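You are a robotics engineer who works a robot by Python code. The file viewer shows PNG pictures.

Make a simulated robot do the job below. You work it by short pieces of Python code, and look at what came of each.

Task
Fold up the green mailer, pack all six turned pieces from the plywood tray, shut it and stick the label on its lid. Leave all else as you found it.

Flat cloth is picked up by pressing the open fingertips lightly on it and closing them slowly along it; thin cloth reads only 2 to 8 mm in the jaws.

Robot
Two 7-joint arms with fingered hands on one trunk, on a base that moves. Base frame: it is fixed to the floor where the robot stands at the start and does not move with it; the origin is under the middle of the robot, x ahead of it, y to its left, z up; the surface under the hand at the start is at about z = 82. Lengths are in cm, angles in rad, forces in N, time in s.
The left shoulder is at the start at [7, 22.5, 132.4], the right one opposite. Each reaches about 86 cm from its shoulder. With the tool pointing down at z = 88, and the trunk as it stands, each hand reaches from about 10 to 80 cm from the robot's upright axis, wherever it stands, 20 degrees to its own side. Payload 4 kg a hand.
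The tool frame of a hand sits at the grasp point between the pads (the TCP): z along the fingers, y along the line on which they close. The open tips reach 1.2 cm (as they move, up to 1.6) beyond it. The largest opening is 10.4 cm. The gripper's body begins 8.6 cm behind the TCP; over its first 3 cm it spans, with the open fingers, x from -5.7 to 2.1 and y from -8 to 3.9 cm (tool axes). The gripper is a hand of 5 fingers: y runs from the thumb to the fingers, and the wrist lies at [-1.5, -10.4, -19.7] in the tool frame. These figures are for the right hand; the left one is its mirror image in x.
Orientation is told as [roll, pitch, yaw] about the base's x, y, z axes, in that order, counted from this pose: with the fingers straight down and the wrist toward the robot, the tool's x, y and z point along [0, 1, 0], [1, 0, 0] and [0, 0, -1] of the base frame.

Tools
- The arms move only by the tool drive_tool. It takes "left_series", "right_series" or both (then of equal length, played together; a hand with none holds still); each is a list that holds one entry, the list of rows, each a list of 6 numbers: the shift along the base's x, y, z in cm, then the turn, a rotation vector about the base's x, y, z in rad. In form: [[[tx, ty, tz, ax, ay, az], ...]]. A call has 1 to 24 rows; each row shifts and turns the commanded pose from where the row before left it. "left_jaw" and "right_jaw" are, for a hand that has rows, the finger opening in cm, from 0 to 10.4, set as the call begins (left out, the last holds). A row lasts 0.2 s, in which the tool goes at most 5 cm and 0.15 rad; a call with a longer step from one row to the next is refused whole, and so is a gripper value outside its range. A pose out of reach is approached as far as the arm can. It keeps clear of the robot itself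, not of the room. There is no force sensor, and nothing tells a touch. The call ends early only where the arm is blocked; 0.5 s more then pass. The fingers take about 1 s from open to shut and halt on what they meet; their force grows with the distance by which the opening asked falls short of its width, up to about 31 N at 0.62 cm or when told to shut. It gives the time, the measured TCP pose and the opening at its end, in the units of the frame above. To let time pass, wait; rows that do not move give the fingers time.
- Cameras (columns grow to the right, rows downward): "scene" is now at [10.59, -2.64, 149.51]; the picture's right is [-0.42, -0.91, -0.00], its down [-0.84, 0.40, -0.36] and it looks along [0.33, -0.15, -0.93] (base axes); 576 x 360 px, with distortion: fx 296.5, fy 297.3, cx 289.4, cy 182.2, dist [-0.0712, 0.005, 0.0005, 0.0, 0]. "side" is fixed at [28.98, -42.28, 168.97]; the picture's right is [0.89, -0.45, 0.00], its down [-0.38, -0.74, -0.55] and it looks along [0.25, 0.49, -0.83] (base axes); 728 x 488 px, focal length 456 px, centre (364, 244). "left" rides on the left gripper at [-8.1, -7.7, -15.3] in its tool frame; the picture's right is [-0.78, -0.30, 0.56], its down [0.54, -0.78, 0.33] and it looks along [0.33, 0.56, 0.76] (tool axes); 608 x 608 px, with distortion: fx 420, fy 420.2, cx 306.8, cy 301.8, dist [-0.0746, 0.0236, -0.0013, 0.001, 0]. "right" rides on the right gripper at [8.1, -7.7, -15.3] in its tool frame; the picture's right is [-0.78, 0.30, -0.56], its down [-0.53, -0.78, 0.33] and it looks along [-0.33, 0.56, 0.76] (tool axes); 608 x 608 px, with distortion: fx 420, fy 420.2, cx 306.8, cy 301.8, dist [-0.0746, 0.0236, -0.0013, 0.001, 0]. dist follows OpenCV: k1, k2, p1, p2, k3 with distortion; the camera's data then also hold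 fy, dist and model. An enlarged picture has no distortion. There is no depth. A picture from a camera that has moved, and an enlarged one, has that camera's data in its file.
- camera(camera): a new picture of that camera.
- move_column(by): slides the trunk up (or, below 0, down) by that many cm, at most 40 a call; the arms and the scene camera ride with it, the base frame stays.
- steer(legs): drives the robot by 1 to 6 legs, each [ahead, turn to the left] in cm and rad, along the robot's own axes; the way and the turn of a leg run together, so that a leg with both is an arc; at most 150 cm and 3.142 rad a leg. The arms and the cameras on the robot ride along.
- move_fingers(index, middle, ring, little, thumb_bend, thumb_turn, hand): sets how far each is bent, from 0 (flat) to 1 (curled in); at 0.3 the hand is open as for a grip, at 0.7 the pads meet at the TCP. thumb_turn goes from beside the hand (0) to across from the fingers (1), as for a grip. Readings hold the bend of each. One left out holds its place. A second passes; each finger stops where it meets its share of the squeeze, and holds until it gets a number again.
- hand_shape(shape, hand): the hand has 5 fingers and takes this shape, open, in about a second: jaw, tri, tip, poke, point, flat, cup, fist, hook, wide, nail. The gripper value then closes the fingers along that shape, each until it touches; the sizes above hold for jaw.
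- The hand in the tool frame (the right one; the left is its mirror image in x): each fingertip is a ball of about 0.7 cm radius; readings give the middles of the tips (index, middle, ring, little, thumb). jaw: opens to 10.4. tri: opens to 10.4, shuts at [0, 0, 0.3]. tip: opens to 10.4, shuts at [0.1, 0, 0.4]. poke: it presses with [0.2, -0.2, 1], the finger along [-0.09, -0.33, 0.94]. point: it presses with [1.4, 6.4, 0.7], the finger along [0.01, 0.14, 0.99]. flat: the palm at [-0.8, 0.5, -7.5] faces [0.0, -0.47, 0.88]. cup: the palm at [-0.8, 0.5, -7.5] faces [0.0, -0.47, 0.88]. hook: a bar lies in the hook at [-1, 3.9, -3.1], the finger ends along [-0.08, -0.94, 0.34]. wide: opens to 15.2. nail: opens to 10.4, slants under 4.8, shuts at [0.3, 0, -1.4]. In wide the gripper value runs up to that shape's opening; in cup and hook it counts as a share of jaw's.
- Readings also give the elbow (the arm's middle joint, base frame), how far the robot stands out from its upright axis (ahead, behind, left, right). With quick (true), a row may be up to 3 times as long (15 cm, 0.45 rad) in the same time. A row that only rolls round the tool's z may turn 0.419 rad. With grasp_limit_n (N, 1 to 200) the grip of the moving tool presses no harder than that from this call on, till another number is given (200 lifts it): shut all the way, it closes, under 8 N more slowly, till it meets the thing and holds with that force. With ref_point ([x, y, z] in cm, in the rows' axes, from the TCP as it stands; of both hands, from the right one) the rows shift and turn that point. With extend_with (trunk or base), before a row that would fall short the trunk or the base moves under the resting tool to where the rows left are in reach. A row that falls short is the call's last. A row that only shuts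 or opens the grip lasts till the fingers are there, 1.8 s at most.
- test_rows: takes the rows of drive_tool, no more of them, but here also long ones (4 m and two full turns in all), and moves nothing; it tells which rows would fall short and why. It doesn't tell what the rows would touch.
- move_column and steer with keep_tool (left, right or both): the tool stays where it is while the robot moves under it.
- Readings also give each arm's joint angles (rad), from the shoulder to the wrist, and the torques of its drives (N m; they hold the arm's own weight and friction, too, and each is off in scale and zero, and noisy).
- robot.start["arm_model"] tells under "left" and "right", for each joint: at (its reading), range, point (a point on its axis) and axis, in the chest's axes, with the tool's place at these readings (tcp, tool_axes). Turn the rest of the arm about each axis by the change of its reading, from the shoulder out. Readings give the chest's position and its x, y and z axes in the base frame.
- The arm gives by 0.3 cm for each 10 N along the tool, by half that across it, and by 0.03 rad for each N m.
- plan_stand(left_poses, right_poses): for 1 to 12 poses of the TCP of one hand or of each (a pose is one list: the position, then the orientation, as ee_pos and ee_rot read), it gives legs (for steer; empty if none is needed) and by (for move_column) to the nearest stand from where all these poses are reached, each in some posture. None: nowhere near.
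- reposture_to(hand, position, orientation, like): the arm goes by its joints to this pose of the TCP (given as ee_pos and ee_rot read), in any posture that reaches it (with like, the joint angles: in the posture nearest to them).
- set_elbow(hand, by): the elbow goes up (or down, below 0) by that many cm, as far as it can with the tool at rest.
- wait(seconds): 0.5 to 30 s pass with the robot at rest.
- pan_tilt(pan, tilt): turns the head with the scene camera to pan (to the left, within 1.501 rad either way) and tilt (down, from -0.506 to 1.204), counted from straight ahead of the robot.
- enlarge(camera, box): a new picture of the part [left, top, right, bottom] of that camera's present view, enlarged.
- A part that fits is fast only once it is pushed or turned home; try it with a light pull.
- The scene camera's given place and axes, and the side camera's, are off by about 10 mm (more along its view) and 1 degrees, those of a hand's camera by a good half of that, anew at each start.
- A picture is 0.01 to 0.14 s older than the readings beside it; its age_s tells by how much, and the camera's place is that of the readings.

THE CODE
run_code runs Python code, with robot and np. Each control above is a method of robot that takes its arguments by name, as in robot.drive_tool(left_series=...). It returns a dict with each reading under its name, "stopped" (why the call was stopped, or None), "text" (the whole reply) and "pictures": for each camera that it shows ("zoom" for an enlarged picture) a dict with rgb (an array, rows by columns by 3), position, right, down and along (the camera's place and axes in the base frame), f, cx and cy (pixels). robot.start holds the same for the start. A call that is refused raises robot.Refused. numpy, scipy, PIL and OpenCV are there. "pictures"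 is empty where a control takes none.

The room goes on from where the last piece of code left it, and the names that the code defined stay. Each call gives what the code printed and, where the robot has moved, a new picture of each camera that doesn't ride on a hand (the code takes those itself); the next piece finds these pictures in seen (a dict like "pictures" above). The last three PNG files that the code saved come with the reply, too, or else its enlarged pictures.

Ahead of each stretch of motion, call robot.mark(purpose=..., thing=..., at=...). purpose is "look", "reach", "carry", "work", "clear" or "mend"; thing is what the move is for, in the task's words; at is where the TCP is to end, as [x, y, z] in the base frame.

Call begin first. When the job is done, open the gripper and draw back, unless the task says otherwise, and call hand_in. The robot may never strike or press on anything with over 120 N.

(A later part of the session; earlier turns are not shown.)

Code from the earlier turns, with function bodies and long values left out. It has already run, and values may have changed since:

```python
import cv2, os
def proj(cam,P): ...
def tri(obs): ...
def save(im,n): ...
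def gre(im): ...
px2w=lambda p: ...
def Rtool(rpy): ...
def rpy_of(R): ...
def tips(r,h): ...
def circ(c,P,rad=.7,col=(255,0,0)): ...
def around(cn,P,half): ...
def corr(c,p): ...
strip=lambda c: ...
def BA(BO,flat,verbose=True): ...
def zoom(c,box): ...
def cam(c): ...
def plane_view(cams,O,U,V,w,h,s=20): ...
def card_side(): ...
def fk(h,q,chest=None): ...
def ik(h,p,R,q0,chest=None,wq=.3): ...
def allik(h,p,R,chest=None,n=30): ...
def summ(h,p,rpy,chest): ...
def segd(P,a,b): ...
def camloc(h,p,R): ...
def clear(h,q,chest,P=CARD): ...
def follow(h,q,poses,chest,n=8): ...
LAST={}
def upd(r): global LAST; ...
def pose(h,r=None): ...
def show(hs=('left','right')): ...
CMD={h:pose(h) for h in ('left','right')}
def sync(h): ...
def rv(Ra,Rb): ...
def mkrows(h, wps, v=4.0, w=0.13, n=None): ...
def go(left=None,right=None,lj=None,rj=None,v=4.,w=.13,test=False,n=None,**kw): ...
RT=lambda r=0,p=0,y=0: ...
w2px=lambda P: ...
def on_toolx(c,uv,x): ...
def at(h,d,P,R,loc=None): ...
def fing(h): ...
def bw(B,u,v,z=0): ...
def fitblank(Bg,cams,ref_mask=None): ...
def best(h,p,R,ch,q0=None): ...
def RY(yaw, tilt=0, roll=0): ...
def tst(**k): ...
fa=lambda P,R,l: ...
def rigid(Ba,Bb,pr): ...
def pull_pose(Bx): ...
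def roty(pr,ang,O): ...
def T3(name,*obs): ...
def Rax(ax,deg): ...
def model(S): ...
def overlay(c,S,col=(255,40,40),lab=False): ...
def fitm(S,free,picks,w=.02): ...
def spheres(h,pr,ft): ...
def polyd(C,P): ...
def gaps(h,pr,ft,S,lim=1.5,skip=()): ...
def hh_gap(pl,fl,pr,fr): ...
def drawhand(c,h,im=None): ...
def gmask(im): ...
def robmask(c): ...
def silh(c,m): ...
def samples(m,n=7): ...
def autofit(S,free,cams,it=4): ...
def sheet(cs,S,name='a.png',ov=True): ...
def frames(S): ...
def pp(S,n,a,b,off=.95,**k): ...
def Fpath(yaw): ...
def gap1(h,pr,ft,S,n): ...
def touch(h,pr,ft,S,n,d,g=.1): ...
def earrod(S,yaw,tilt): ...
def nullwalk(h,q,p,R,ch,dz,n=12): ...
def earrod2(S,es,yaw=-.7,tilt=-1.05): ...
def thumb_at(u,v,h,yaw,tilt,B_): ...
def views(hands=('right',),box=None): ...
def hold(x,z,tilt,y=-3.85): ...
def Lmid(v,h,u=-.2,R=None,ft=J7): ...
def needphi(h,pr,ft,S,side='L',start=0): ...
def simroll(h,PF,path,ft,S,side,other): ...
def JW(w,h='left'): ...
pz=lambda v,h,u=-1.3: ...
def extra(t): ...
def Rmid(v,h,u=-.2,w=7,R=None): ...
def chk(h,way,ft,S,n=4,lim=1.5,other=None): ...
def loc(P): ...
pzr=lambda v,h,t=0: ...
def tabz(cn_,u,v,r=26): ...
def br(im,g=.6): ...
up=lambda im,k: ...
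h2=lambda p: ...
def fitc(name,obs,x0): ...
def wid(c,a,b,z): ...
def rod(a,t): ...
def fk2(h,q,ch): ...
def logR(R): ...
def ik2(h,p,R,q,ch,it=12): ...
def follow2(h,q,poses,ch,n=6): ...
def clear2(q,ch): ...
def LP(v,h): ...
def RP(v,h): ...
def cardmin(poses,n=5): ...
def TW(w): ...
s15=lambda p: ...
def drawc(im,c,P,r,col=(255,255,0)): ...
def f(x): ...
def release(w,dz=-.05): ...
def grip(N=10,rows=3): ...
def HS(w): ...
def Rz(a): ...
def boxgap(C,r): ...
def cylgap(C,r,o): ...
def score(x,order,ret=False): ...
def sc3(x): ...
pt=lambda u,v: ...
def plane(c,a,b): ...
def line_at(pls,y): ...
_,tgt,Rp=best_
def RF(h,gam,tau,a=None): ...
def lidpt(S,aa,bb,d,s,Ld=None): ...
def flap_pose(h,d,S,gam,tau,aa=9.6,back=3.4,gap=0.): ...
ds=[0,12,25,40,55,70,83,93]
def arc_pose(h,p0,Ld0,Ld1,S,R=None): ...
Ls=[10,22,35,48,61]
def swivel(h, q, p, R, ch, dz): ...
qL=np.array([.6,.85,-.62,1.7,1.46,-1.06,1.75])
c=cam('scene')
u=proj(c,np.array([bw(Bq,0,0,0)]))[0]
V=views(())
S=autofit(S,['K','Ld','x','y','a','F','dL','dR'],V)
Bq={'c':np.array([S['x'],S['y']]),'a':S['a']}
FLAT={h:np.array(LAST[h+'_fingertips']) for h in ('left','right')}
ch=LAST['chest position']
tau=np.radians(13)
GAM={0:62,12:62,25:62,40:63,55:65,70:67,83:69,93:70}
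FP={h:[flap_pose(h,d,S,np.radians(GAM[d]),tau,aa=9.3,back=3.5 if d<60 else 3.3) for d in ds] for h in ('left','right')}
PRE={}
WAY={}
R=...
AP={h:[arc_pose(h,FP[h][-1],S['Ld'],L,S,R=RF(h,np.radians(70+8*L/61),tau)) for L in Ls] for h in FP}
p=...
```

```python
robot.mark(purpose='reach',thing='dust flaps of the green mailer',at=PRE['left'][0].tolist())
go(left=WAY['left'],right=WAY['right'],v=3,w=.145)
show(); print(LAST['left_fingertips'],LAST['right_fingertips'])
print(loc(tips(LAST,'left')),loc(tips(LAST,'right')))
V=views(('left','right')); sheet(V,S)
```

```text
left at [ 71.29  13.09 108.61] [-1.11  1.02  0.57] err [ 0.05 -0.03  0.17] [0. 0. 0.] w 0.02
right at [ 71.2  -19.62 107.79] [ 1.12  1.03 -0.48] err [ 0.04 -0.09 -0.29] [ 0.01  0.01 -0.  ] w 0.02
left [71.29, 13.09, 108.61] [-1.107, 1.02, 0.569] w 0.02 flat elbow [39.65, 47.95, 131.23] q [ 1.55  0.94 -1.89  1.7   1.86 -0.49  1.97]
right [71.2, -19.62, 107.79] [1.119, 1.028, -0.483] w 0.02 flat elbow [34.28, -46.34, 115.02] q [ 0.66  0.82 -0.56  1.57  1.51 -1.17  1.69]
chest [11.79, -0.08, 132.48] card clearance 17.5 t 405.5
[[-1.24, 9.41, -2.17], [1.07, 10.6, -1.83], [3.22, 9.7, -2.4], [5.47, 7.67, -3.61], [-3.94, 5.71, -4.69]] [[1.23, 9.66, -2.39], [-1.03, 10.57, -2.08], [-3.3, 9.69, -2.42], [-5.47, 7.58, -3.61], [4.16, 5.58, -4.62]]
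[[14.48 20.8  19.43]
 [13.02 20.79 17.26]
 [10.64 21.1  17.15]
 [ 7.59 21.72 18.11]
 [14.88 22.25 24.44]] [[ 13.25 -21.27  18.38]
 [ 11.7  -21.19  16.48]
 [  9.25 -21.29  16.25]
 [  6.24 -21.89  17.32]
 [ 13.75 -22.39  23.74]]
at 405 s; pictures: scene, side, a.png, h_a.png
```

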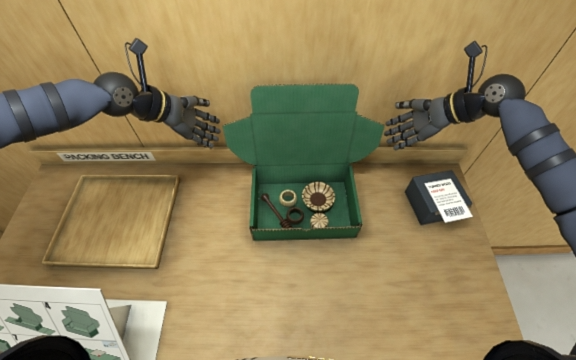

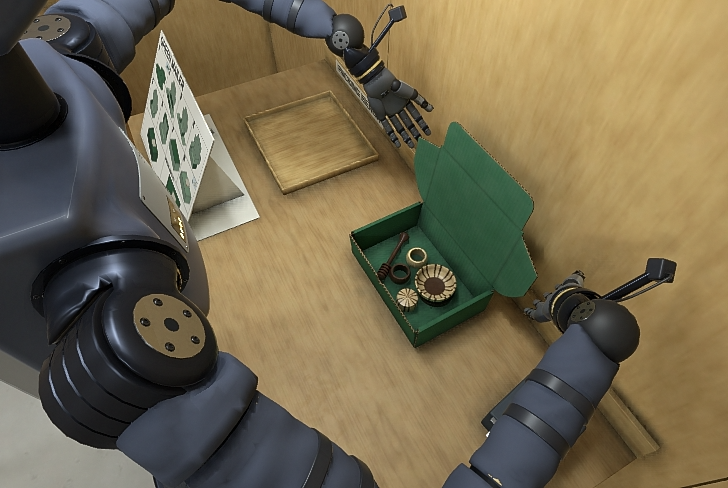

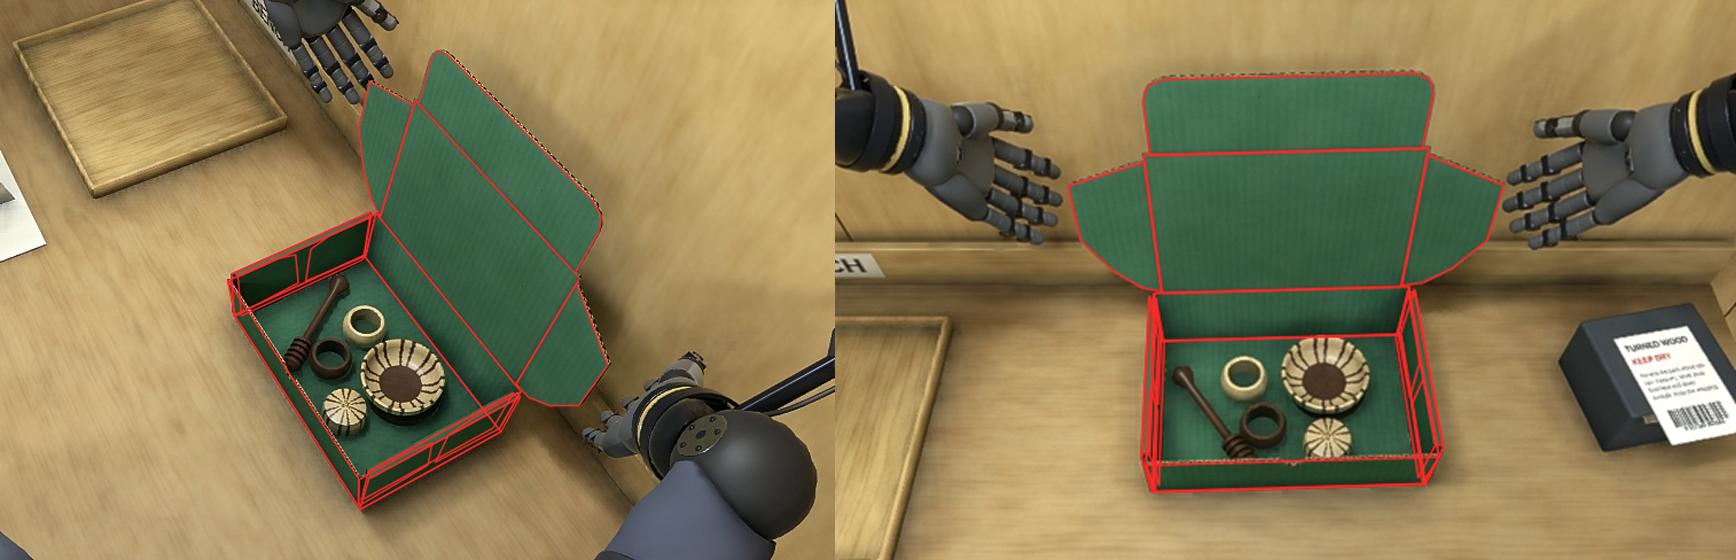

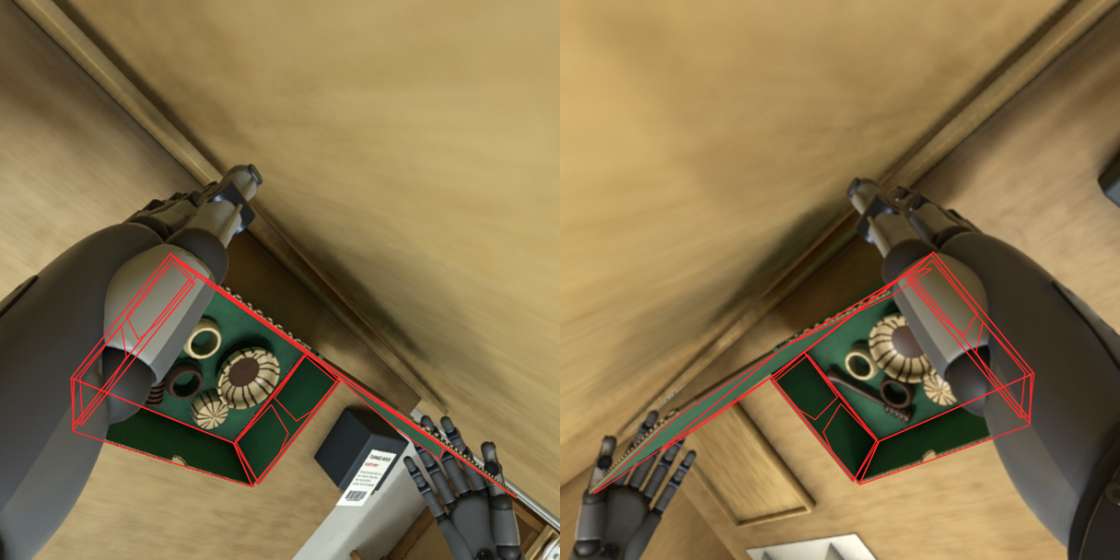

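```python
FLAT={h:np.array(LAST[h+'_fingertips']) for h in ('left','right')}
FP={h:[flap_pose(h,d,S,np.radians(GAM[d]),tau,aa=9.3,back=3.5 if d<60 else 3.3) for d in ds] for h in ('left','right')}
FP['left'][0]=(FP['left'][0][0]+[0,.5,0],FP['left'][0][1]); FP['right'][0]=(FP['right'][1][0]+[.3,-.8,0],FP['right'][1][1])
robot.mark(purpose='work',thing='dust flaps of the green mailer',at=FP['left'][4][0].tolist())
go(left=FP['left'][:5],right=FP['right'][:5],v=1.0)
V=views(('left','right')); S1=autofit({**S,'dL':55,'dR':55},['K','Ld','x','y','a','dL','dR'],V[:2]); sheet(V,S1)
```

```text
left at [ 66.98   8.39 109.31] [-1.04  1.06  0.62] err [0.13 0.18 0.12] [ 0.01 -0.    0.  ] w 0.02
right at [ 67.59 -14.73 108.9 ] [ 1.06  1.07 -0.54] err [-0.1  -0.09 -0.19] [ 0.  0. -0.] w 0.02
{'K': 64.0, 'Ld': 104.4, 'x': 58.38, 'y': -4.15, 'a': -0.038, 'dL': 71.7, 'dR': 68.7} n 289 med 0.14
at 407 s; pictures: scene, side, a.png, h_a.png
```

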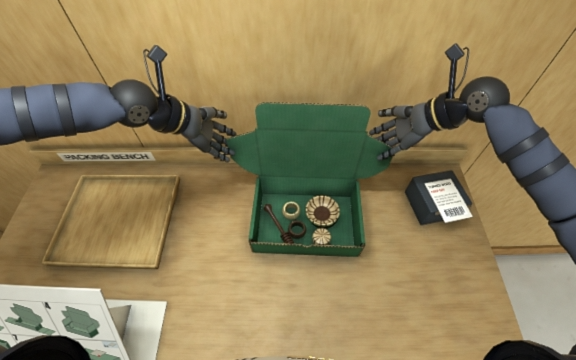

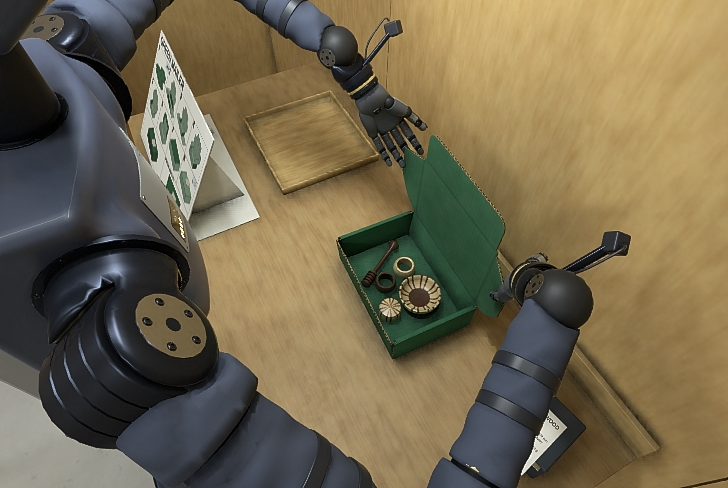

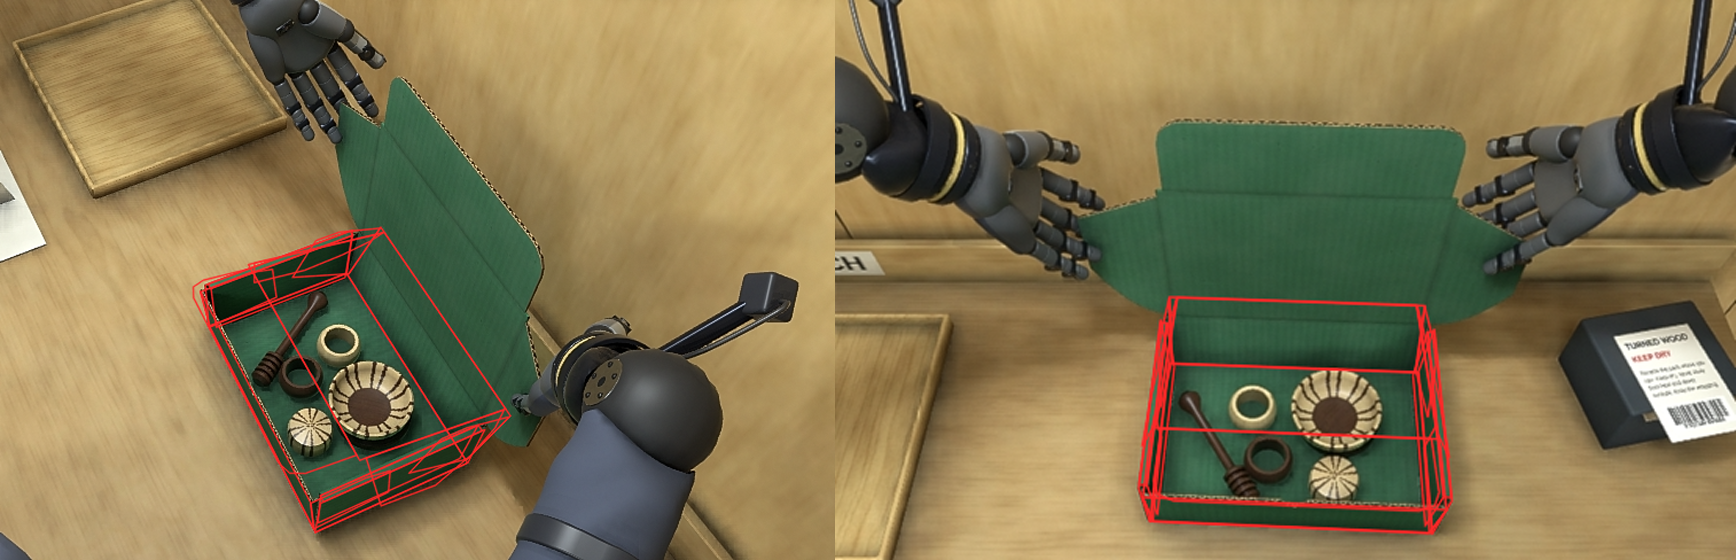

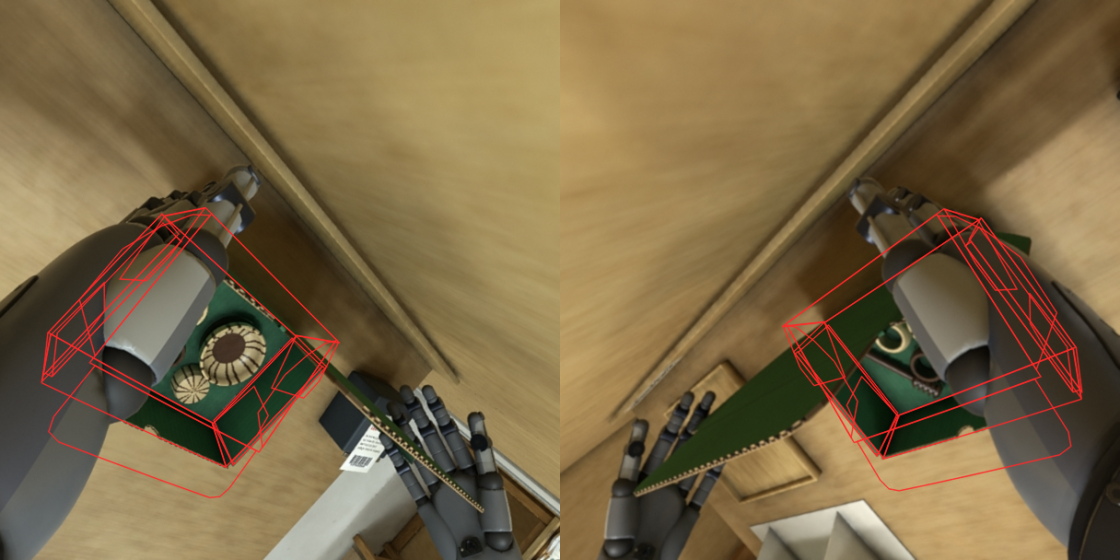

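```python
S=autofit({**S,'x':58.4,'y':-4.1,'a':-.038,'Ld':3,'dL':8,'dR':12},['K','Ld','x','y','a','dL','dR','F'],V[:2],it=5); Bq={'c':np.array([S['x'],S['y']]),'a':S['a']}
print(LAST['left_fingertips'],LAST['right_fingertips'])
for h,n_ in (('left','dL'),('right','dR')):
    R,t=frames(S)[n_]; print(h,((tips(LAST,h)-t)@R).round(2).tolist())
ims=[]
for cn_,P in (('scene',lidpt(S,11,6,S['dL'],1)),('scene',lidpt(S,11,6,S['dR'],-1)),('side',lidpt(S,11,6,S['dL'],1))):
    c=cam(cn_); u=proj(c,P[None])[0]; z=zoom(cn_,[u[0]-35,u[1]-32,u[0]+35,u[1]+28]); im=overlay(z,S); w_=im.shape[1]; hh=im.shape[0]; ims.append(cv2.resize(im[:,w_//2-int(hh*.6):w_//2+int(hh*.6)],(648,540)))
save(np.hstack(ims),'a.png')
```

```text
{'K': 85.9, 'Ld': 3.1, 'x': 58.4, 'y': -4.14, 'a': -0.036, 'dL': 2.8, 'dR': 16.4, 'F': 83.8} n 358 med 0.05
[[-1.24, 9.41, -2.17], [0.99, 10.72, -2.04], [3.28, 9.72, -2.37], [5.47, 7.67, -3.61], [-3.94, 5.71, -4.69]] [[1.23, 9.66, -2.39], [-1.03, 10.57, -2.08], [-3.17, 9.69, -2.33], [-5.47, 7.58, -3.61], [4.16, 5.58, -4.62]]
left [[12.15, 5.69, -3.42], [10.01, 5.89, -1.98], [9.96, 5.88, 0.54], [11.08, 6.45, 3.53], [17.15, 7.12, -3.97]]
right [[11.51, -1.16, -5.87], [9.67, -1.66, -4.32], [9.57, -2.48, -2.15], [10.71, -4.2, 0.52], [16.85, -1.95, -6.9]]
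at 407 s; pictures: a.png
```

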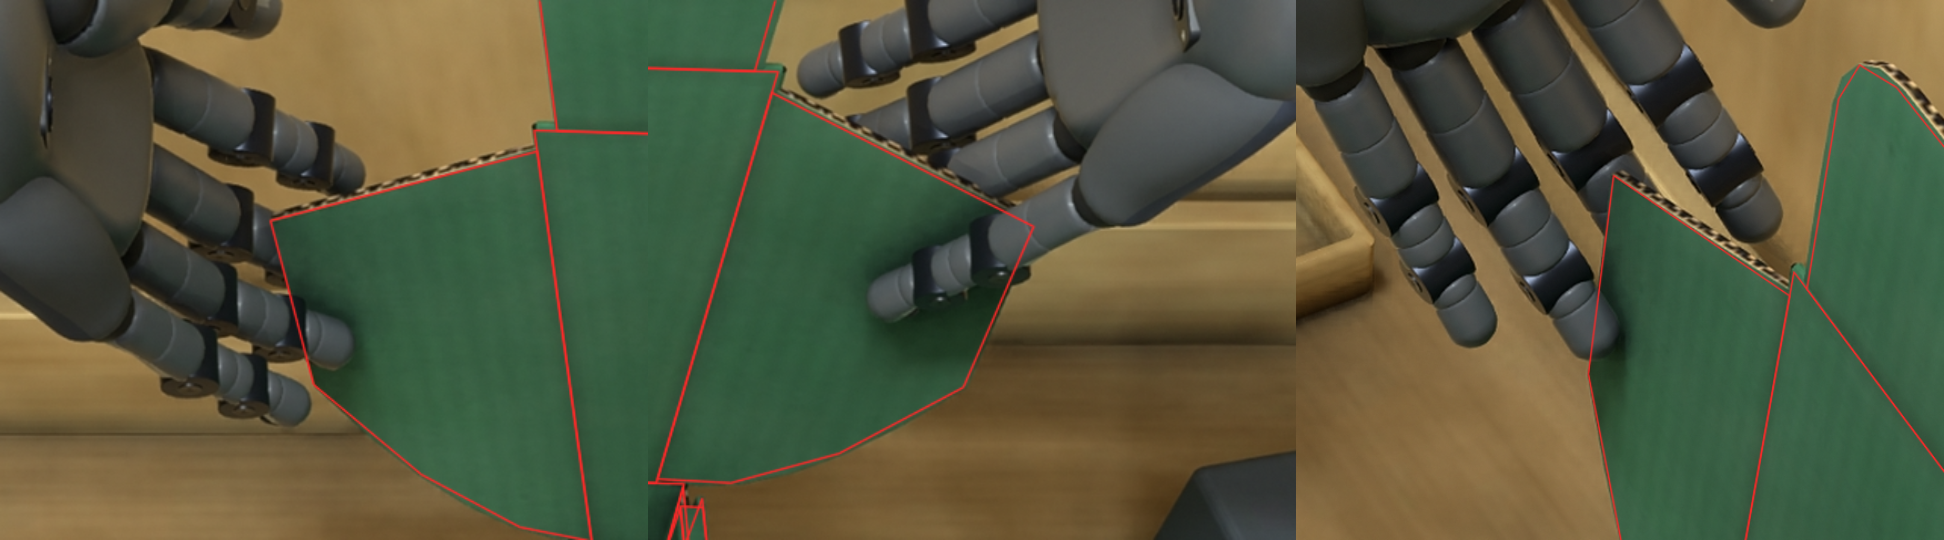

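```python
def JT(w,h):
    f=JW(w,h).copy(); 
    if w<1.5: f[3,2]=-1.2
    return f
def pinchD(h,S,d,Ld,gam,aa=11.3,bb=5.7,lead=0.,tl=0.,dx=0.):
    s=1 if h=='left' else -1; key='dL' if s>0 else 'dR'
    S2={**S,key:d,'Ld':Ld,'x':S['x']+dx}; R,t=frames(S2)[key]; P=t+R@np.array([aa,s*bb,0])
    R2=frames({**S2,key:d+lead})[key][0]; A,B,Nn=R2[:,0],s*R2[:,1],R2[:,2]; g=np.radians(gam)
    y=Nn; z=-(np.cos(g)*B+np.sin(g)*A); y,z=np.cos(tl)*y-np.sin(tl)*z,np.cos(tl)*z+np.sin(tl)*y
    return (P,np.c_[np.cross(y,z),y,z]),S2
qD=np.array([1.1,.8,-1.6,1.2,1.9,-1.5,-2.2]); ch=LAST['chest position']
def plan(h):
    d0=S['dL' if h=='left' else 'dR']; L0=S['Ld']; o=[]
    for t in (0,.2,.4,.6,.8,1): o.append(pinchD(h,S,d0+(96-d0)*t,L0,76,lead=(18-d0*.6)*(1-t)+5*t,tl=-.12*(1-t)))
    for t in (.25,.5,.75,1): o.append(pinchD(h,S,96-4*t,L0+(53-L0)*t,76+4*t,lead=5*(1-t),dx=10*t))
    return o
for h in ('left','right'):
    o=plan(h); q,e,a=swivel(h,qD,o[0][0][0],o[0][0][1],ch,130 if h=='left' else 122)
    for pr,S2 in o:
        q,e,a=follow2(h,q,[pr],ch,3)[-1]; C,r,nm=spheres(h,pr,JT(.2,h)); pts=fk2(h,q,ch)[2]
        print(h,pr[0].round(1),q.round(1),'e%.1f'%e,'elb',pts[3].round(0),'wr',pts[5].round(0),'xmax %.1f'%(C[:,0]+r).max(),gaps(h,pr,JT(.2,h),S2,lim=1.3,skip=('dL','dR')),round(clear2(q,ch),1) if h=='left' else '')
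```

```text
left [ 68.1  13.2 101.4] [ 1.5  0.4 -1.8  1.1  2.2 -1.5 -2.4] e0.0 elb [ 49.  35. 130.] wr [ 75.  19. 122.] xmax 79.8 {'Ld': ('tip3', 0.9)} 16.9
left [ 66.3  12.8 101.4] [ 1.5  0.6 -1.8  1.3  2.2 -1.3 -2.1] e0.0 elb [ 48.  38. 130.] wr [ 72.  20. 122.] xmax 76.5 {'Ld': ('tip3', 0.9)} 17.1
left [ 64.7  12.  101.4] [ 1.5  0.6 -1.9  1.5  2.2 -1.1 -1.8] e0.0 elb [ 46.  41. 131.] wr [ 68.  21. 122.] xmax 72.9 {'Ld': ('tip3', 0.9)} 17.3
left [ 63.4  10.6 101.4] [ 1.6  0.7 -1.9  1.6  2.2 -0.8 -1.5] e0.0 elb [ 45.  43. 132.] wr [ 64.  21. 121.] xmax 69.2 {'Ld': ('tip3', 1.0)} 17.9
left [ 62.7   8.9 101.4] [ 1.7  0.7 -2.1  1.8  2.  -0.5 -1. ] e0.0 elb [ 45.  43. 134.] wr [ 61.  19. 121.] xmax 67.1 {'Ld': ('tip3', 1.0)} 19.2
left [ 62.5   7.1 101.4] [ 1.9  0.5 -2.4  1.9  1.6 -0.2 -0.2] e0.0 elb [ 47.  38. 140.] wr [ 58.  17. 121.] xmax 67.3 {'Ld': ('f3', 0.8), 'T': ('f3', 0.9)} 20.2
left [ 62.6   7.3 100. ] [ 1.7  0.7 -2.2  2.   0.8 -0.4  0.2] e0.0 elb [ 45.  43. 134.] wr [ 55.  17. 118.] xmax 66.8 {'Ld': ('f3', 0.8), 'T': ('f3', 0.9)} 17.5
left [63.2  7.4 98.1] [ 1.4  0.8 -2.   2.   0.4 -0.5  0.3] e0.0 elb [ 43.  45. 127.] wr [ 52.  18. 114.] xmax 66.7 {'Ld': ('f3', 0.8), 'T': ('f3', 1.0)} 13.3
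left [64.2  7.6 95.7] [ 1.1  0.8 -1.8  2.  -0.  -0.5  0.3] e0.0 elb [ 40.  45. 122.] wr [ 50.  18. 110.] xmax 66.9 {'Ld': ('f3', 0.9), 'T': ('f3', 1.0)} 8.6
left [65.7  7.7 93.2] [ 0.9  0.8 -1.6  1.8 -0.5 -0.4  0.3] e0.0 elb [ 37.  45. 116.] wr [ 50.  19. 104.] xmax 67.9 {'Ld': ('f3', 0.9), 'T': ('f3', 1.0)} 3.0
right [ 65.5 -21.8 101.4] [ 1.1  0.7 -1.2  1.3  1.8 -1.7 -2.2] e0.0 elb [ 43. -42. 122.] wr [ 71. -29. 122.] xmax 76.1 {'Ld': ('tip3', 1.0)} 
right [ 64.1 -21.1 101.4] [ 1.1  0.8 -1.1  1.4  1.8 -1.6 -1.9] e0.0 elb [ 41. -44. 121.] wr [ 68. -29. 122.] xmax 73.1 {'Ld': ('tip3', 1.0)} 
right [ 62.9 -20.1 101.4] [ 1.   0.9 -1.1  1.6  1.8 -1.4 -1.6] e0.0 elb [ 39. -46. 121.] wr [ 65. -30. 122.] xmax 69.9 {'Ld': ('tip3', 1.0)} 
right [ 62.1 -18.7 101.4] [ 1.   0.9 -1.1  1.7  1.7 -1.2 -1.3] e0.0 elb [ 37. -47. 121.] wr [ 62. -29. 121.] xmax 66.7 {'Ld': ('tip3', 1.1)} 
right [ 61.7 -17.2 101.4] [ 0.9  0.9 -1.1  1.8  1.6 -1.  -1. ] e0.0 elb [ 36. -48. 121.] wr [ 59. -27. 121.] xmax 66.2 {'Ld': ('tip3', 1.1)} 
right [ 61.7 -15.6 101.4] [ 0.9  1.  -1.1  1.9  1.3 -0.9 -0.5] e0.0 elb [ 36. -48. 121.] wr [ 56. -25. 121.] xmax 66.6 {'Ld': ('f3', 0.8), 'T': ('f3', 0.9)} 
right [ 61.8 -15.6 100. ] [ 0.8  1.  -1.1  2.   1.1 -0.8 -0.6] e0.0 elb [ 34. -49. 120.] wr [ 53. -25. 118.] xmax 66.0 {'Ld': ('f3', 0.8), 'T': ('f3', 0.9)} 
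right [ 62.4 -15.7  98.1] [ 0.7  1.  -1.1  2.1  0.8 -0.6 -0.5] e0.0 elb [ 32. -50. 119.] wr [ 51. -25. 114.] xmax 65.9 {'Ld': ('f3', 0.8), 'T': ('f3', 1.0)} 
right [ 63.4 -15.7  95.7] [ 0.5  1.  -1.1  2.   0.5 -0.4 -0.5] e0.0 elb [ 30. -49. 116.] wr [ 49. -25. 110.] xmax 66.1 {'Ld': ('f3', 0.9), 'T': ('f3', 1.0)} 
right [ 64.9 -15.8  93.2] [ 0.3  0.9 -0.9  1.9  0.1 -0.3 -0.5] e0.0 elb [ 27. -47. 112.] wr [ 48. -26. 104.] xmax 67.1 {'Ld': ('f3', 0.9), 'T': ('f3', 1.0)}
at 407 s; pictures: none, as the robot has not moved
```

```python
def plan(h,S):
    d0=S['dL' if h=='left' else 'dR']; L0=S['Ld']; o=[]
    l0,t0=(22,-.18) if h=='left' else (8,-.08)
    for t in (0,.2,.4,.6,.8,1): o.append(pinchD(h,S,d0+(96-d0)*t,L0,78,lead=l0*(1-t)+2*t,tl=t0*(1-t)))
    for t in (.25,.5,.75,1):
        pr,S2=pinchD(h,S,96-4*t,L0+(52-L0)*t,78+4*t,lead=2-4*t,dx=10.3*t); o.append((pr,S2))
    return o
WAY={}; ABV={}
for h,s in (('left',1),('right',-1)):
    o=plan(h,S); g0=o[0][0]; ABV[h]=(g0[0]+[0,s*1.5,6.0],g0[1])
    p,R=CMD[h]; out1=(p+np.array([-.3 if s>0 else -1.3,s*(4 if s>0 else 6.5),.5]),R); out2=(out1[0]+[-1,s*7,2],R)
    qa=follow2(h,np.array(LAST[h+'_joint angles']),[out1,out2],ch,3)[-1][0]
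    tg=(ABV[h][0]+[-2,s*4,1.5],g0[1]); qb,e,a=swivel(h,qD,tg[0],tg[1],ch,126 if s>0 else 123); print(h,qa.round(2),qb.round(2))
    W=[]
    for t in np.linspace(0,1,11)[1:]:
        p,R,_,_=fk2(h,qa+(qb-qa)*t,ch); W.append((p,R) if t<1 else tg)
    WAY[h]=([out1,out2],W+[ABV[h]])
    q=qa
    for pr,S2,w_ in [(x,S,4) for x in WAY[h][1]]+[(g0,S,3.5)]+[(x,y,.2) for x,y in o[1:]]:
        q,e,a=follow2(h,q,[pr],ch,3)[-1]; C,r,nm=spheres(h,pr,JT(w_,h)); pts=fk2(h,q,ch)[2]
        print(pr[0].round(1),q.round(1),'e%.1f'%e,'elb',pts[3].round(0),'xmax %.1f'%(C[:,0]+r).max(),gaps(h,pr,JT(w_,h),S2,lim=1.6 if w_>1 else .7,skip=() if w_>1 else ('dL','dR')),round(clear2(q,ch),1) if h=='left' else '')
```

```text
left [ 1.66  1.19 -1.91  1.87  1.96 -0.62  1.87] [ 1.32  0.64 -1.23  1.33  1.85 -1.77 -2.07]
[ 64.5  18.3 110.9] [ 1.6  1.1 -1.9  1.8  2.  -0.7  1.5] e0.0 elb [ 34.  52. 133.] xmax 69.7 {} 18.6
[ 63.5  18.1 110.1] [ 1.6  1.1 -1.8  1.8  2.  -0.8  1.1] e0.0 elb [ 36.  51. 133.] xmax 69.2 {} 18.6
[ 62.6  18.5 109.4] [ 1.6  1.  -1.8  1.7  2.  -0.9  0.7] e0.0 elb [ 38.  50. 133.] xmax 68.7 {} 18.5
[ 62.2  19.2 108.8] [ 1.6  1.  -1.7  1.7  2.  -1.   0.3] e0.0 elb [ 39.  49. 133.] xmax 69.9 {} 18.4
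[ 62.3  20.1 108.5] [ 1.6  0.9 -1.7  1.6  2.  -1.1 -0.1] e0.0 elb [ 40.  47. 132.] xmax 70.5 {} 18.2
[ 62.9  20.8 108.4] [ 1.6  0.9 -1.7  1.5  2.  -1.2 -0.5] e0.0 elb [ 42.  46. 132.] xmax 71.7 {} 18.1
[ 63.8  21.1 108.4] [ 1.6  0.8 -1.6  1.5  2.  -1.3 -0.9] e0.0 elb [ 43.  45. 132.] xmax 72.9 {} 17.9
[ 64.8  20.9 108.5] [ 1.5  0.8 -1.6  1.4  2.  -1.4 -1.3] e0.0 elb [ 44.  44. 132.] xmax 74.1 {} 17.7
[ 65.6  20.  108.7] [ 1.5  0.7 -1.6  1.4  2.  -1.5 -1.7] e0.0 elb [ 45.  43. 131.] xmax 75.2 {} 17.4
[ 66.1  18.7 108.9] [ 1.5  0.7 -1.5  1.3  2.  -1.6 -2.1] e0.0 elb [ 46.  41. 131.] xmax 76.2 {} 17.1
[ 68.1  14.7 107.4] [ 1.5  0.5 -1.5  1.2  2.  -1.6 -2.1] e0.0 elb [ 48.  38. 130.] xmax 78.2 {} 16.8
[ 68.1  13.2 101.4] [ 1.4  0.5 -1.6  1.2  2.  -1.5 -2.2] e0.0 elb [ 48.  36. 127.] xmax 78.2 {'Ld': ('tip3', 0.6), 'T': ('f3', 1.5), 'dL': ('tip3', 0.3)} 15.1
[ 66.3  12.8 101.4] [ 1.4  0.6 -1.6  1.3  2.  -1.4 -1.9] e0.0 elb [ 47.  39. 127.] xmax 75.5 {} 14.7
[ 64.7  12.  101.4] [ 1.4  0.7 -1.6  1.5  2.  -1.2 -1.6] e0.0 elb [ 45.  41. 127.] xmax 72.6 {} 14.5
[ 63.4  10.6 101.4] [ 1.4  0.7 -1.6  1.6  1.9 -1.  -1.3] e0.0 elb [ 44.  43. 127.] xmax 69.5 {} 14.4
[ 62.7   8.9 101.4] [ 1.4  0.8 -1.6  1.7  1.7 -0.8 -0.9] e0.0 elb [ 44.  44. 127.] xmax 67.1 {} 14.6
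[ 62.5   7.1 101.4] [ 1.4  0.7 -1.7  1.8  1.5 -0.7 -0.5] e0.0 elb [ 44.  43. 128.] xmax 67.3 {} 15.0
[ 62.8   7.3 100. ] [ 1.3  0.8 -1.7  1.9  1.1 -0.6 -0.4] e0.0 elb [ 43.  45. 127.] xmax 67.0 {} 13.9
[63.4  7.4 98.1] [ 1.2  0.8 -1.7  2.   0.7 -0.5 -0.2] e0.0 elb [ 41.  45. 123.] xmax 67.0 {} 10.9
[64.5  7.6 95.9] [ 1.   0.8 -1.6  1.9  0.4 -0.5 -0.2] e0.0 elb [ 39.  45. 119.] xmax 67.4 {} 6.2
[66.1  7.7 93.4] [ 0.8  0.8 -1.4  1.8 -0.  -0.4 -0.2] e0.0 elb [ 36.  44. 115.] xmax 68.3 {} 0.8
right [ 0.52  1.09 -0.4   1.67  1.74 -1.25  1.62] [ 1.16  0.78 -0.98  1.32  1.82 -1.96 -2.14]
[ 63.7 -27.  110.7] [ 0.6  1.  -0.4  1.6  1.7 -1.3  1.2] e0.0 elb [ 30. -50. 119.] xmax 69.8 {} 
[ 62.  -26.4 109.7] [ 0.6  1.  -0.5  1.6  1.7 -1.4  0.9] e0.0 elb [ 31. -50. 118.] xmax 68.0 {} 
[ 60.6 -26.4 108.9] [ 0.7  0.9 -0.5  1.6  1.7 -1.5  0.5] e0.0 elb [ 32. -49. 118.] xmax 66.9 {} 
[ 59.7 -26.8 108.1] [ 0.7  0.9 -0.5  1.5  1.7 -1.6  0.1] e0.0 elb [ 34. -48. 118.] xmax 68.2 {} 
[ 59.4 -27.4 107.6] [ 0.8  0.9 -0.5  1.5  1.7 -1.7 -0.2] e0.0 elb [ 35. -47. 118.] xmax 69.5 {} 
[ 59.6 -28.  107.2] [ 0.8  0.8 -0.6  1.5  1.7 -1.8 -0.6] e0.0 elb [ 37. -46. 118.] xmax 70.7 {} 
[ 60.4 -28.4 107.2] [ 0.9  0.8 -0.6  1.4  1.7 -1.9 -1. ] e0.0 elb [ 38. -45. 118.] xmax 71.9 {} 
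[ 61.4 -28.5 107.4] [ 0.9  0.7 -0.6  1.4  1.7 -1.9 -1.4] e0.0 elb [ 39. -44. 118.] xmax 73.1 {} 
[ 62.5 -28.1 108. ] [ 1.   0.8 -0.8  1.4  1.7 -1.9 -1.7] e0.0 elb [ 41. -44. 121.] xmax 74.2 {} 
[ 63.5 -27.3 108.9] [ 1.2  0.8 -1.   1.3  1.8 -1.9 -2.1] e0.0 elb [ 42. -45. 124.] xmax 75.2 {} 
[ 65.5 -23.3 107.4] [ 1.2  0.7 -1.   1.2  1.8 -1.9 -2.1] e0.0 elb [ 44. -42. 123.] xmax 77.2 {} 
[ 65.5 -21.8 101.4] [ 1.1  0.6 -1.1  1.2  1.7 -1.8 -2.2] e0.0 elb [ 44. -40. 121.] xmax 77.2 {'dR': ('tip3', 1.3)} 
[ 64.1 -21.1 101.4] [ 1.   0.7 -1.   1.4  1.8 -1.7 -1.9] e0.0 elb [ 42. -43. 120.] xmax 74.2 {} 
[ 62.9 -20.1 101.4] [ 1.   0.8 -1.   1.5  1.8 -1.5 -1.6] e0.0 elb [ 39. -45. 119.] xmax 71.0 {} 
[ 62.1 -18.7 101.4] [ 0.9  0.8 -1.   1.7  1.7 -1.3 -1.4] e0.0 elb [ 37. -46. 119.] xmax 67.9 {} 
[ 61.7 -17.2 101.4] [ 0.9  0.9 -1.   1.8  1.6 -1.2 -1. ] e0.0 elb [ 36. -47. 119.] xmax 66.2 {} 
[ 61.7 -15.6 101.4] [ 0.8  0.9 -1.   1.9  1.4 -1.  -0.7] e0.0 elb [ 36. -47. 118.] xmax 66.6 {} 
[ 61.9 -15.6 100. ] [ 0.7  0.9 -1.   2.   1.2 -0.9 -0.7] e0.0 elb [ 33. -48. 118.] xmax 66.2 {} 
[ 62.6 -15.7  98.1] [ 0.6  1.  -1.   2.   1.  -0.7 -0.7] e0.0 elb [ 31. -49. 117.] xmax 66.2 {} 
[ 63.7 -15.7  95.9] [ 0.5  1.  -1.   2.   0.7 -0.5 -0.8] e0.0 elb [ 29. -48. 115.] xmax 66.6 {} 
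[ 65.2 -15.8  93.4] [ 0.4  0.9 -0.9  1.9  0.5 -0.3 -0.8] e0.0 elb [ 28. -47. 112.] xmax 67.5 {}
at 407 s; pictures: none, as the robot has not moved
```

```python
robot.mark(purpose='mend',thing='dust flaps of the green mailer',at=WAY['left'][0][1][0].tolist())
go(left=WAY['left'][0],right=WAY['right'][0],v=2.2)
upd(robot.hand_shape(shape='jaw',hand='left')); upd(robot.hand_shape(shape='jaw',hand='right'))
V=views(()); S=autofit(S,['K','Ld','x','y','a','dL','dR','F'],V); Bq={'c':np.array([S['x'],S['y']]),'a':S['a']}; sheet(V,S)
def plan(h,S):
    d0=S['dL' if h=='left' else 'dR']; L0=S['Ld']; o=[]
    l0,t0=(20,-.18) if h=='left' else (14,-.14)
    for t in (0,.2,.4,.6,.8,1): o.append(pinchD(h,S,d0+(96-d0)*t,L0,78,lead=l0*(1-t)+2*t,tl=t0*(1-t)))
    return o
ch=LAST['chest position']
for h,s in (('left',1),('right',-1)):
    o=plan(h,S); g0=o[0][0]; ABV[h]=(g0[0]+[0,s*1.0,6.0],g0[1]); qa=np.array(LAST[h+'_joint angles'])
    tg=(ABV[h][0]+[-2,s*4,1.],g0[1]); qb,e,a=swivel(h,qD,tg[0],tg[1],ch,128 if s>0 else 123)
    W=[]
    for t in np.linspace(0,1,11)[1:]:
        p,R,_,_=fk2(h,qa+(qb-qa)*t,ch); W.append((p,R) if t<1 else tg)
    WAY[h]=W+[ABV[h]]; print(h,qb.round(2)); chk(h,WAY[h],JT(4,h),S,lim=1.6,n=2)
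tst(left=WAY['left']+[x[0] for x in plan('left',S)],right=WAY['right']+[x[0] for x in plan('right',S)])
```

```text
left at [ 65.66  19.34 111.7 ] [-1.05  1.06  0.62] err [0.11 0.13 0.01] [0.01 0.   0.  ] w 0.02
right at [ 65.24 -28.42 111.47] [ 1.06  1.07 -0.54] err [-0.15 -0.28 -0.12] [ 0.  0. -0.] w 0.02
{'K': 85.9, 'Ld': -1.1, 'x': 58.92, 'y': -7.71, 'a': -0.156, 'dL': 2.0, 'dR': 10.4, 'F': 84.0} n 397 med 0.07
left [ 1.42  0.36 -1.36  0.95  1.89 -1.86 -2.29]
right [ 1.12  0.84 -0.92  1.29  1.8  -1.96 -2.1 ]
['every row is in reach']
at 416 s; pictures: scene, side, a.png
```

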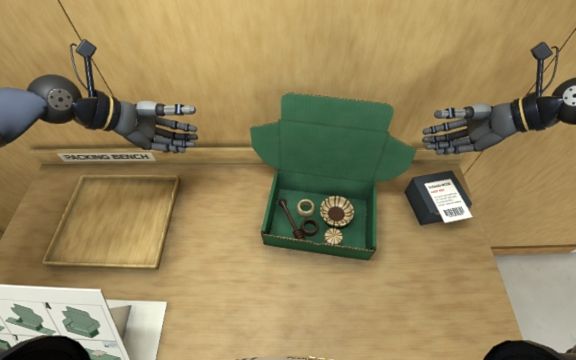

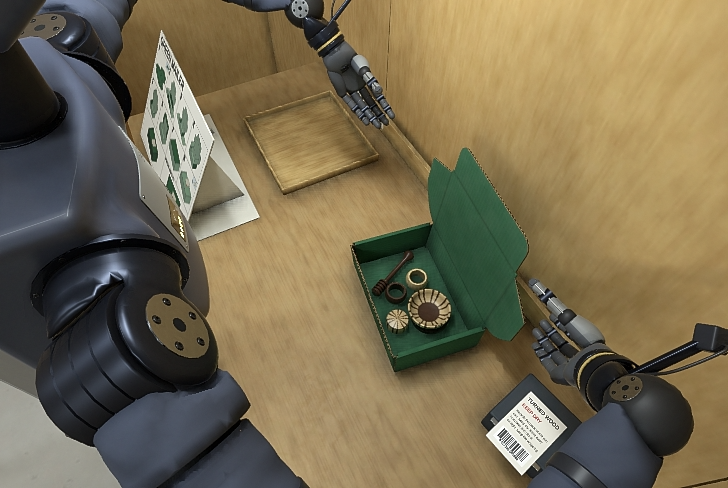

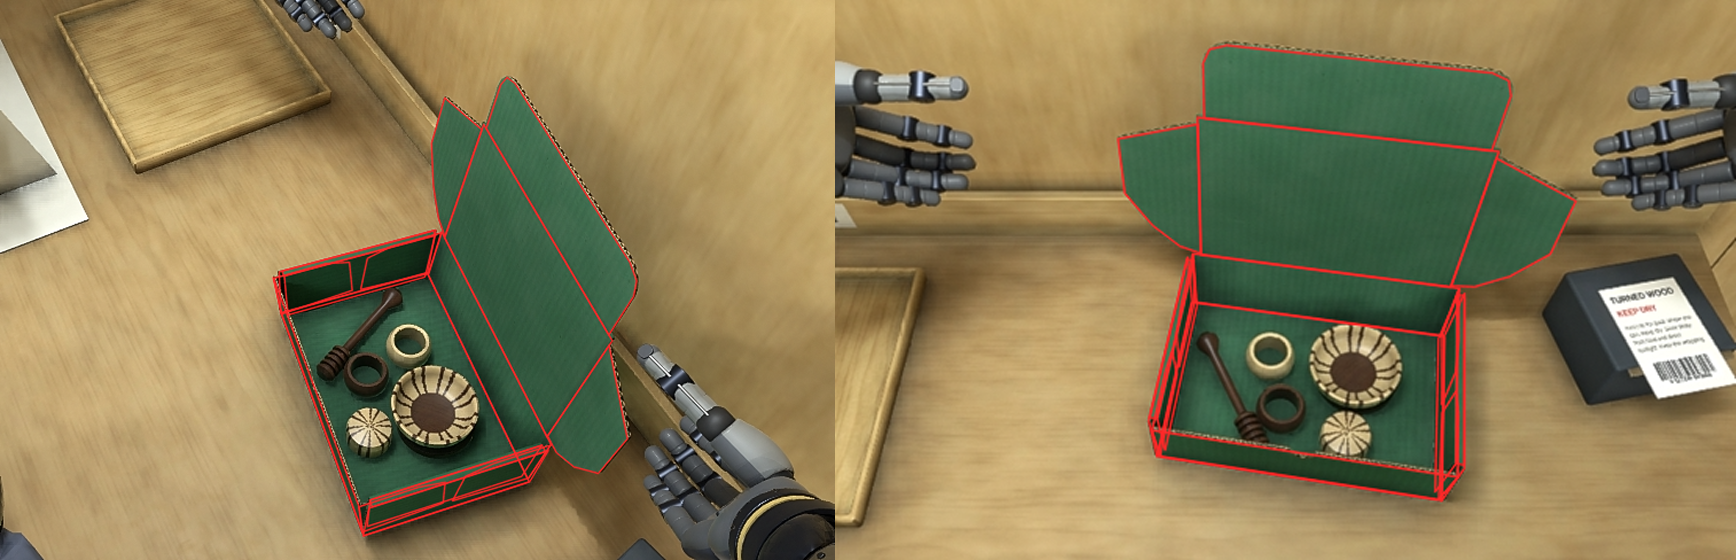

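```python
# where the box will be after squaring it
piv=bw(Bq,1,-7,0); da=-S['a']
cN=piv+Rz(da)@(bw(Bq,0,0,0)-piv)+[-.5,2,0]; SN={**S,'x':cN[0],'y':cN[1],'a':0.}; print(cN)
gL=plan('left',SN)[0][0]; qa=np.array(LAST['left_joint angles'])
tg=(gL[0]+[-2,6,8.],gL[1]); qb,e,a=swivel('left',qD,tg[0],tg[1],ch,129)
W=[]
for t in np.linspace(0,1,11)[1:]:
    p,R,_,_=fk2('left',qa+(qb-qa)*t,ch); W.append((p,R) if t<1 else tg)
WAY['left']=W; chk('left',W,JT(4,'left'),S,lim=2,n=2); chk('left',W[-1:],JT(4,'left'),SN,lim=2,n=1)
gR=plan('right',S)[0][0]
for h in WAY: print(h,max((lambda C,r,n:(C[:,0]+r).max())(*spheres(h,p,JT(4,h))) for p in WAY[h]).round(1))
chk('right',WAY['right']+[gR],JT(4,'right'),S,lim=1.0,n=2)
tst(left=WAY['left'],right=WAY['right']+[gR])
robot.mark(purpose='reach',thing='dust flaps of the green mailer',at=ABV['right'][0].tolist())
go(left=WAY['left'],right=WAY['right'],lj=4,rj=4,v=3,w=.148)
show(); V=views(('left','right')); sheet(V,S)
```

```text
[57.32 -5.78 82.25]
left 77.0
right 76.5
Traceback (most recent call last):
  File "code169", line 14, in <module>
    tst(left=WAY['left'],right=WAY['right']+[gR])
    ~~~^^^^^^^^^^^^^^^^^^^^^^^^^^^^^^^^^^^^^^^^^^
  File "code27", line 11, in tst
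    print(robot.test_rows(**rows)['text'].split('\n')[:-len(W)])
          ~~~~~~~~~~~~~~~^^^^^^^^
Refused: give rows for one hand, or as many for the one as for the other
at 416 s; pictures: none, as the robot has not moved
```

```python
tst(left=WAY['left']); tst(right=WAY['right']+[gR])
robot.mark(purpose='reach',thing='dust flaps of the green mailer',at=ABV['right'][0].tolist())
go(left=WAY['left'],right=WAY['right'],lj=4,rj=4,v=3,w=.148)
show(); V=views(('left','right')); sheet(V,S)
```

```text
['every row is in reach']
['every row is in reach']
left at [ 65.44  17.94 109.46] [ 0.19  0.1  -2.72] err [0.18 0.08 0.12] [-0.01 -0.    0.  ] w 3.91
right at [ 65.21 -27.64 107.48] [-0.17  0.06  2.53] err [ 0.01 -0.17  0.07] [-0.01  0.   -0.01] w 4.06
left [65.44, 17.94, 109.46] [0.186, 0.095, -2.724] w 3.91 jaw elbow [46.12, 40.78, 130.26] q [ 1.49  0.64 -1.5   1.29  2.06 -1.7  -2.11]
right [65.21, -27.64, 107.48] [-0.168, 0.061, 2.528] w 4.06 jaw elbow [42.24, -44.18, 124.69] q [ 1.22  0.78 -1.11  1.24  1.86 -1.85 -2.08]
chest [11.72, 0.05, 132.35] card clearance 16.9 t 425.7
at 426 s; pictures: scene, side, a.png, h_a.png
```

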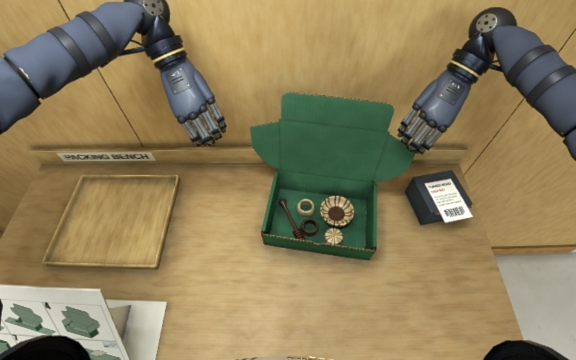

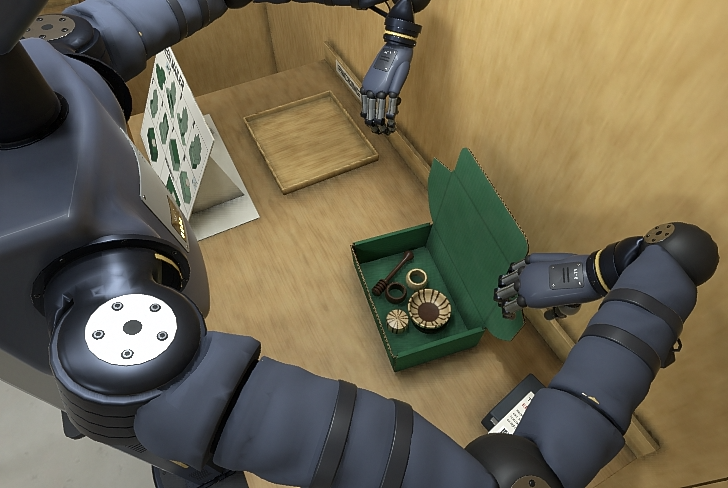

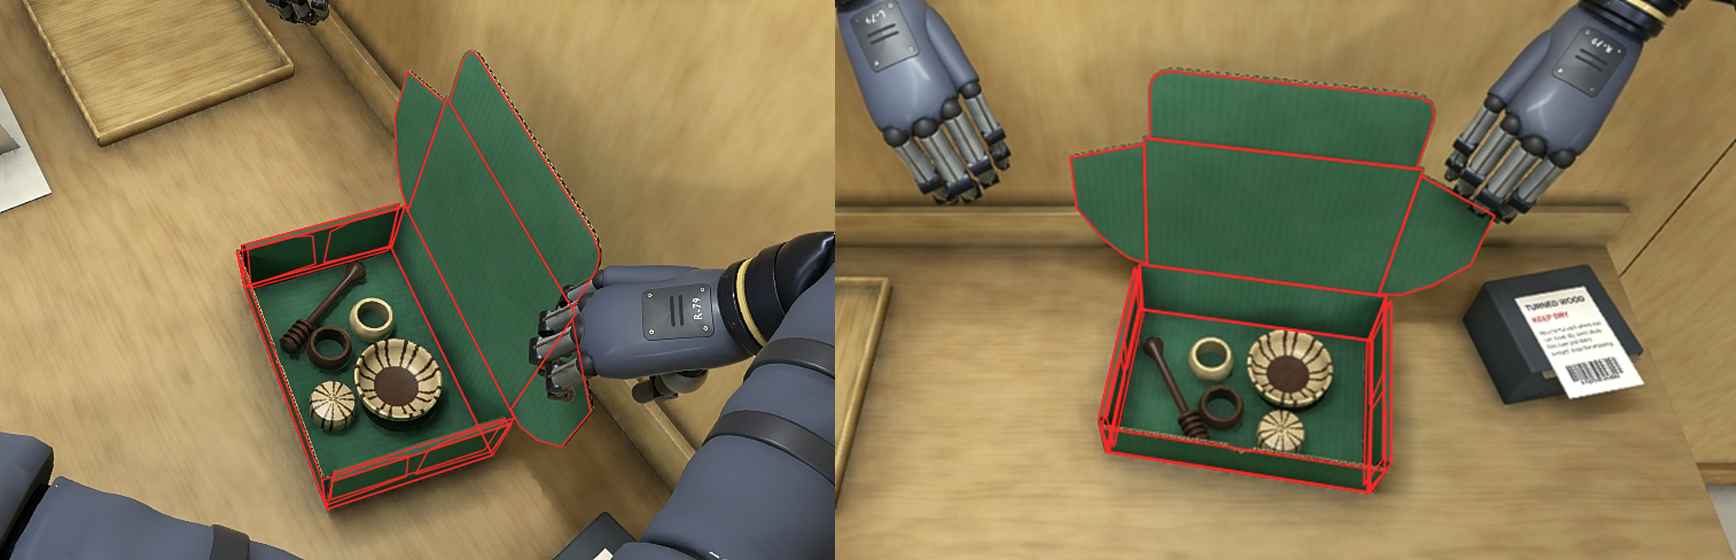

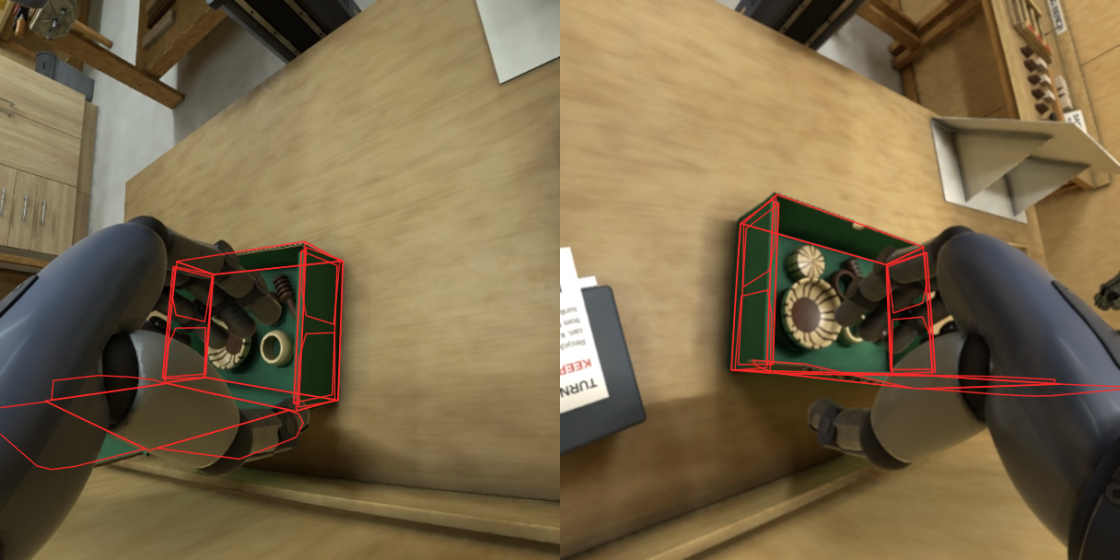

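```python
robot.mark(purpose='reach',thing='right dust flap',at=gR[0].tolist())
go(right=[gR],v=2)
go(right=[gR],rj=0,n=5,grasp_limit_n=200)
print(LAST['right_fingertips'])
R_,t_=frames(S)['dR']; print(((tips(LAST,'right')-t_)@R_).round(2).tolist())
gRN=plan('right',SN)[0][0]
robot.mark(purpose='mend',thing='green mailer',at=gRN[0].tolist())
go(right=[(gRN[0],Rz(.03)@gRN[1])],v=.8,w=.05)
V=views(('left','right')); S=autofit(SN,['K','Ld','x','y','a','dL','dR'],V[:2]); Bq={'c':np.array([S['x'],S['y']]),'a':S['a']}; sheet(V,S)
R_,t_=frames(S)['dR']; print(((tips(LAST,'right')-t_)@R_).round(2).tolist())
```

```text
right at [ 65.29 -26.52 101.24] [-0.17  0.06  2.53] err [ 0.09 -0.05 -0.17] [-0.01  0.   -0.01] w 4.06
right at [ 65.17 -26.47 101.35] [-0.17  0.06  2.53] err [-0.03  0.   -0.06] [-0.01  0.   -0.  ] w 0.04
[[0.67, 0.18, 0.3], [-1.07, 0.56, 0.36], [-2.68, 0.68, -0.15], [-4.2, 0.69, -1.31], [0.0, -0.85, 0.21]]
[[10.78, -6.24, 0.3], [11.03, -4.48, 0.23], [11.83, -3.0, 0.05], [13.26, -1.74, -0.1], [11.15, -5.9, -0.83]]
right at [ 66.27 -23.41 101.36] [-0.17  0.06  2.72] err [-0.17 -0.07 -0.05] [-0. -0. -0.] w 0.02
{'K': 86.3, 'Ld': 0.7, 'x': 59.87, 'y': -5.16, 'a': -0.084, 'dL': 1.4, 'dR': 15.6} n 368 med 0.06
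[[10.78, -6.55, 0.32], [11.19, -4.7, 0.4], [11.79, -3.32, 0.66], [13.27, -2.09, 0.55], [11.11, -5.98, -0.72]]
at 432 s; pictures: scene, side, a.png, h_a.png
```

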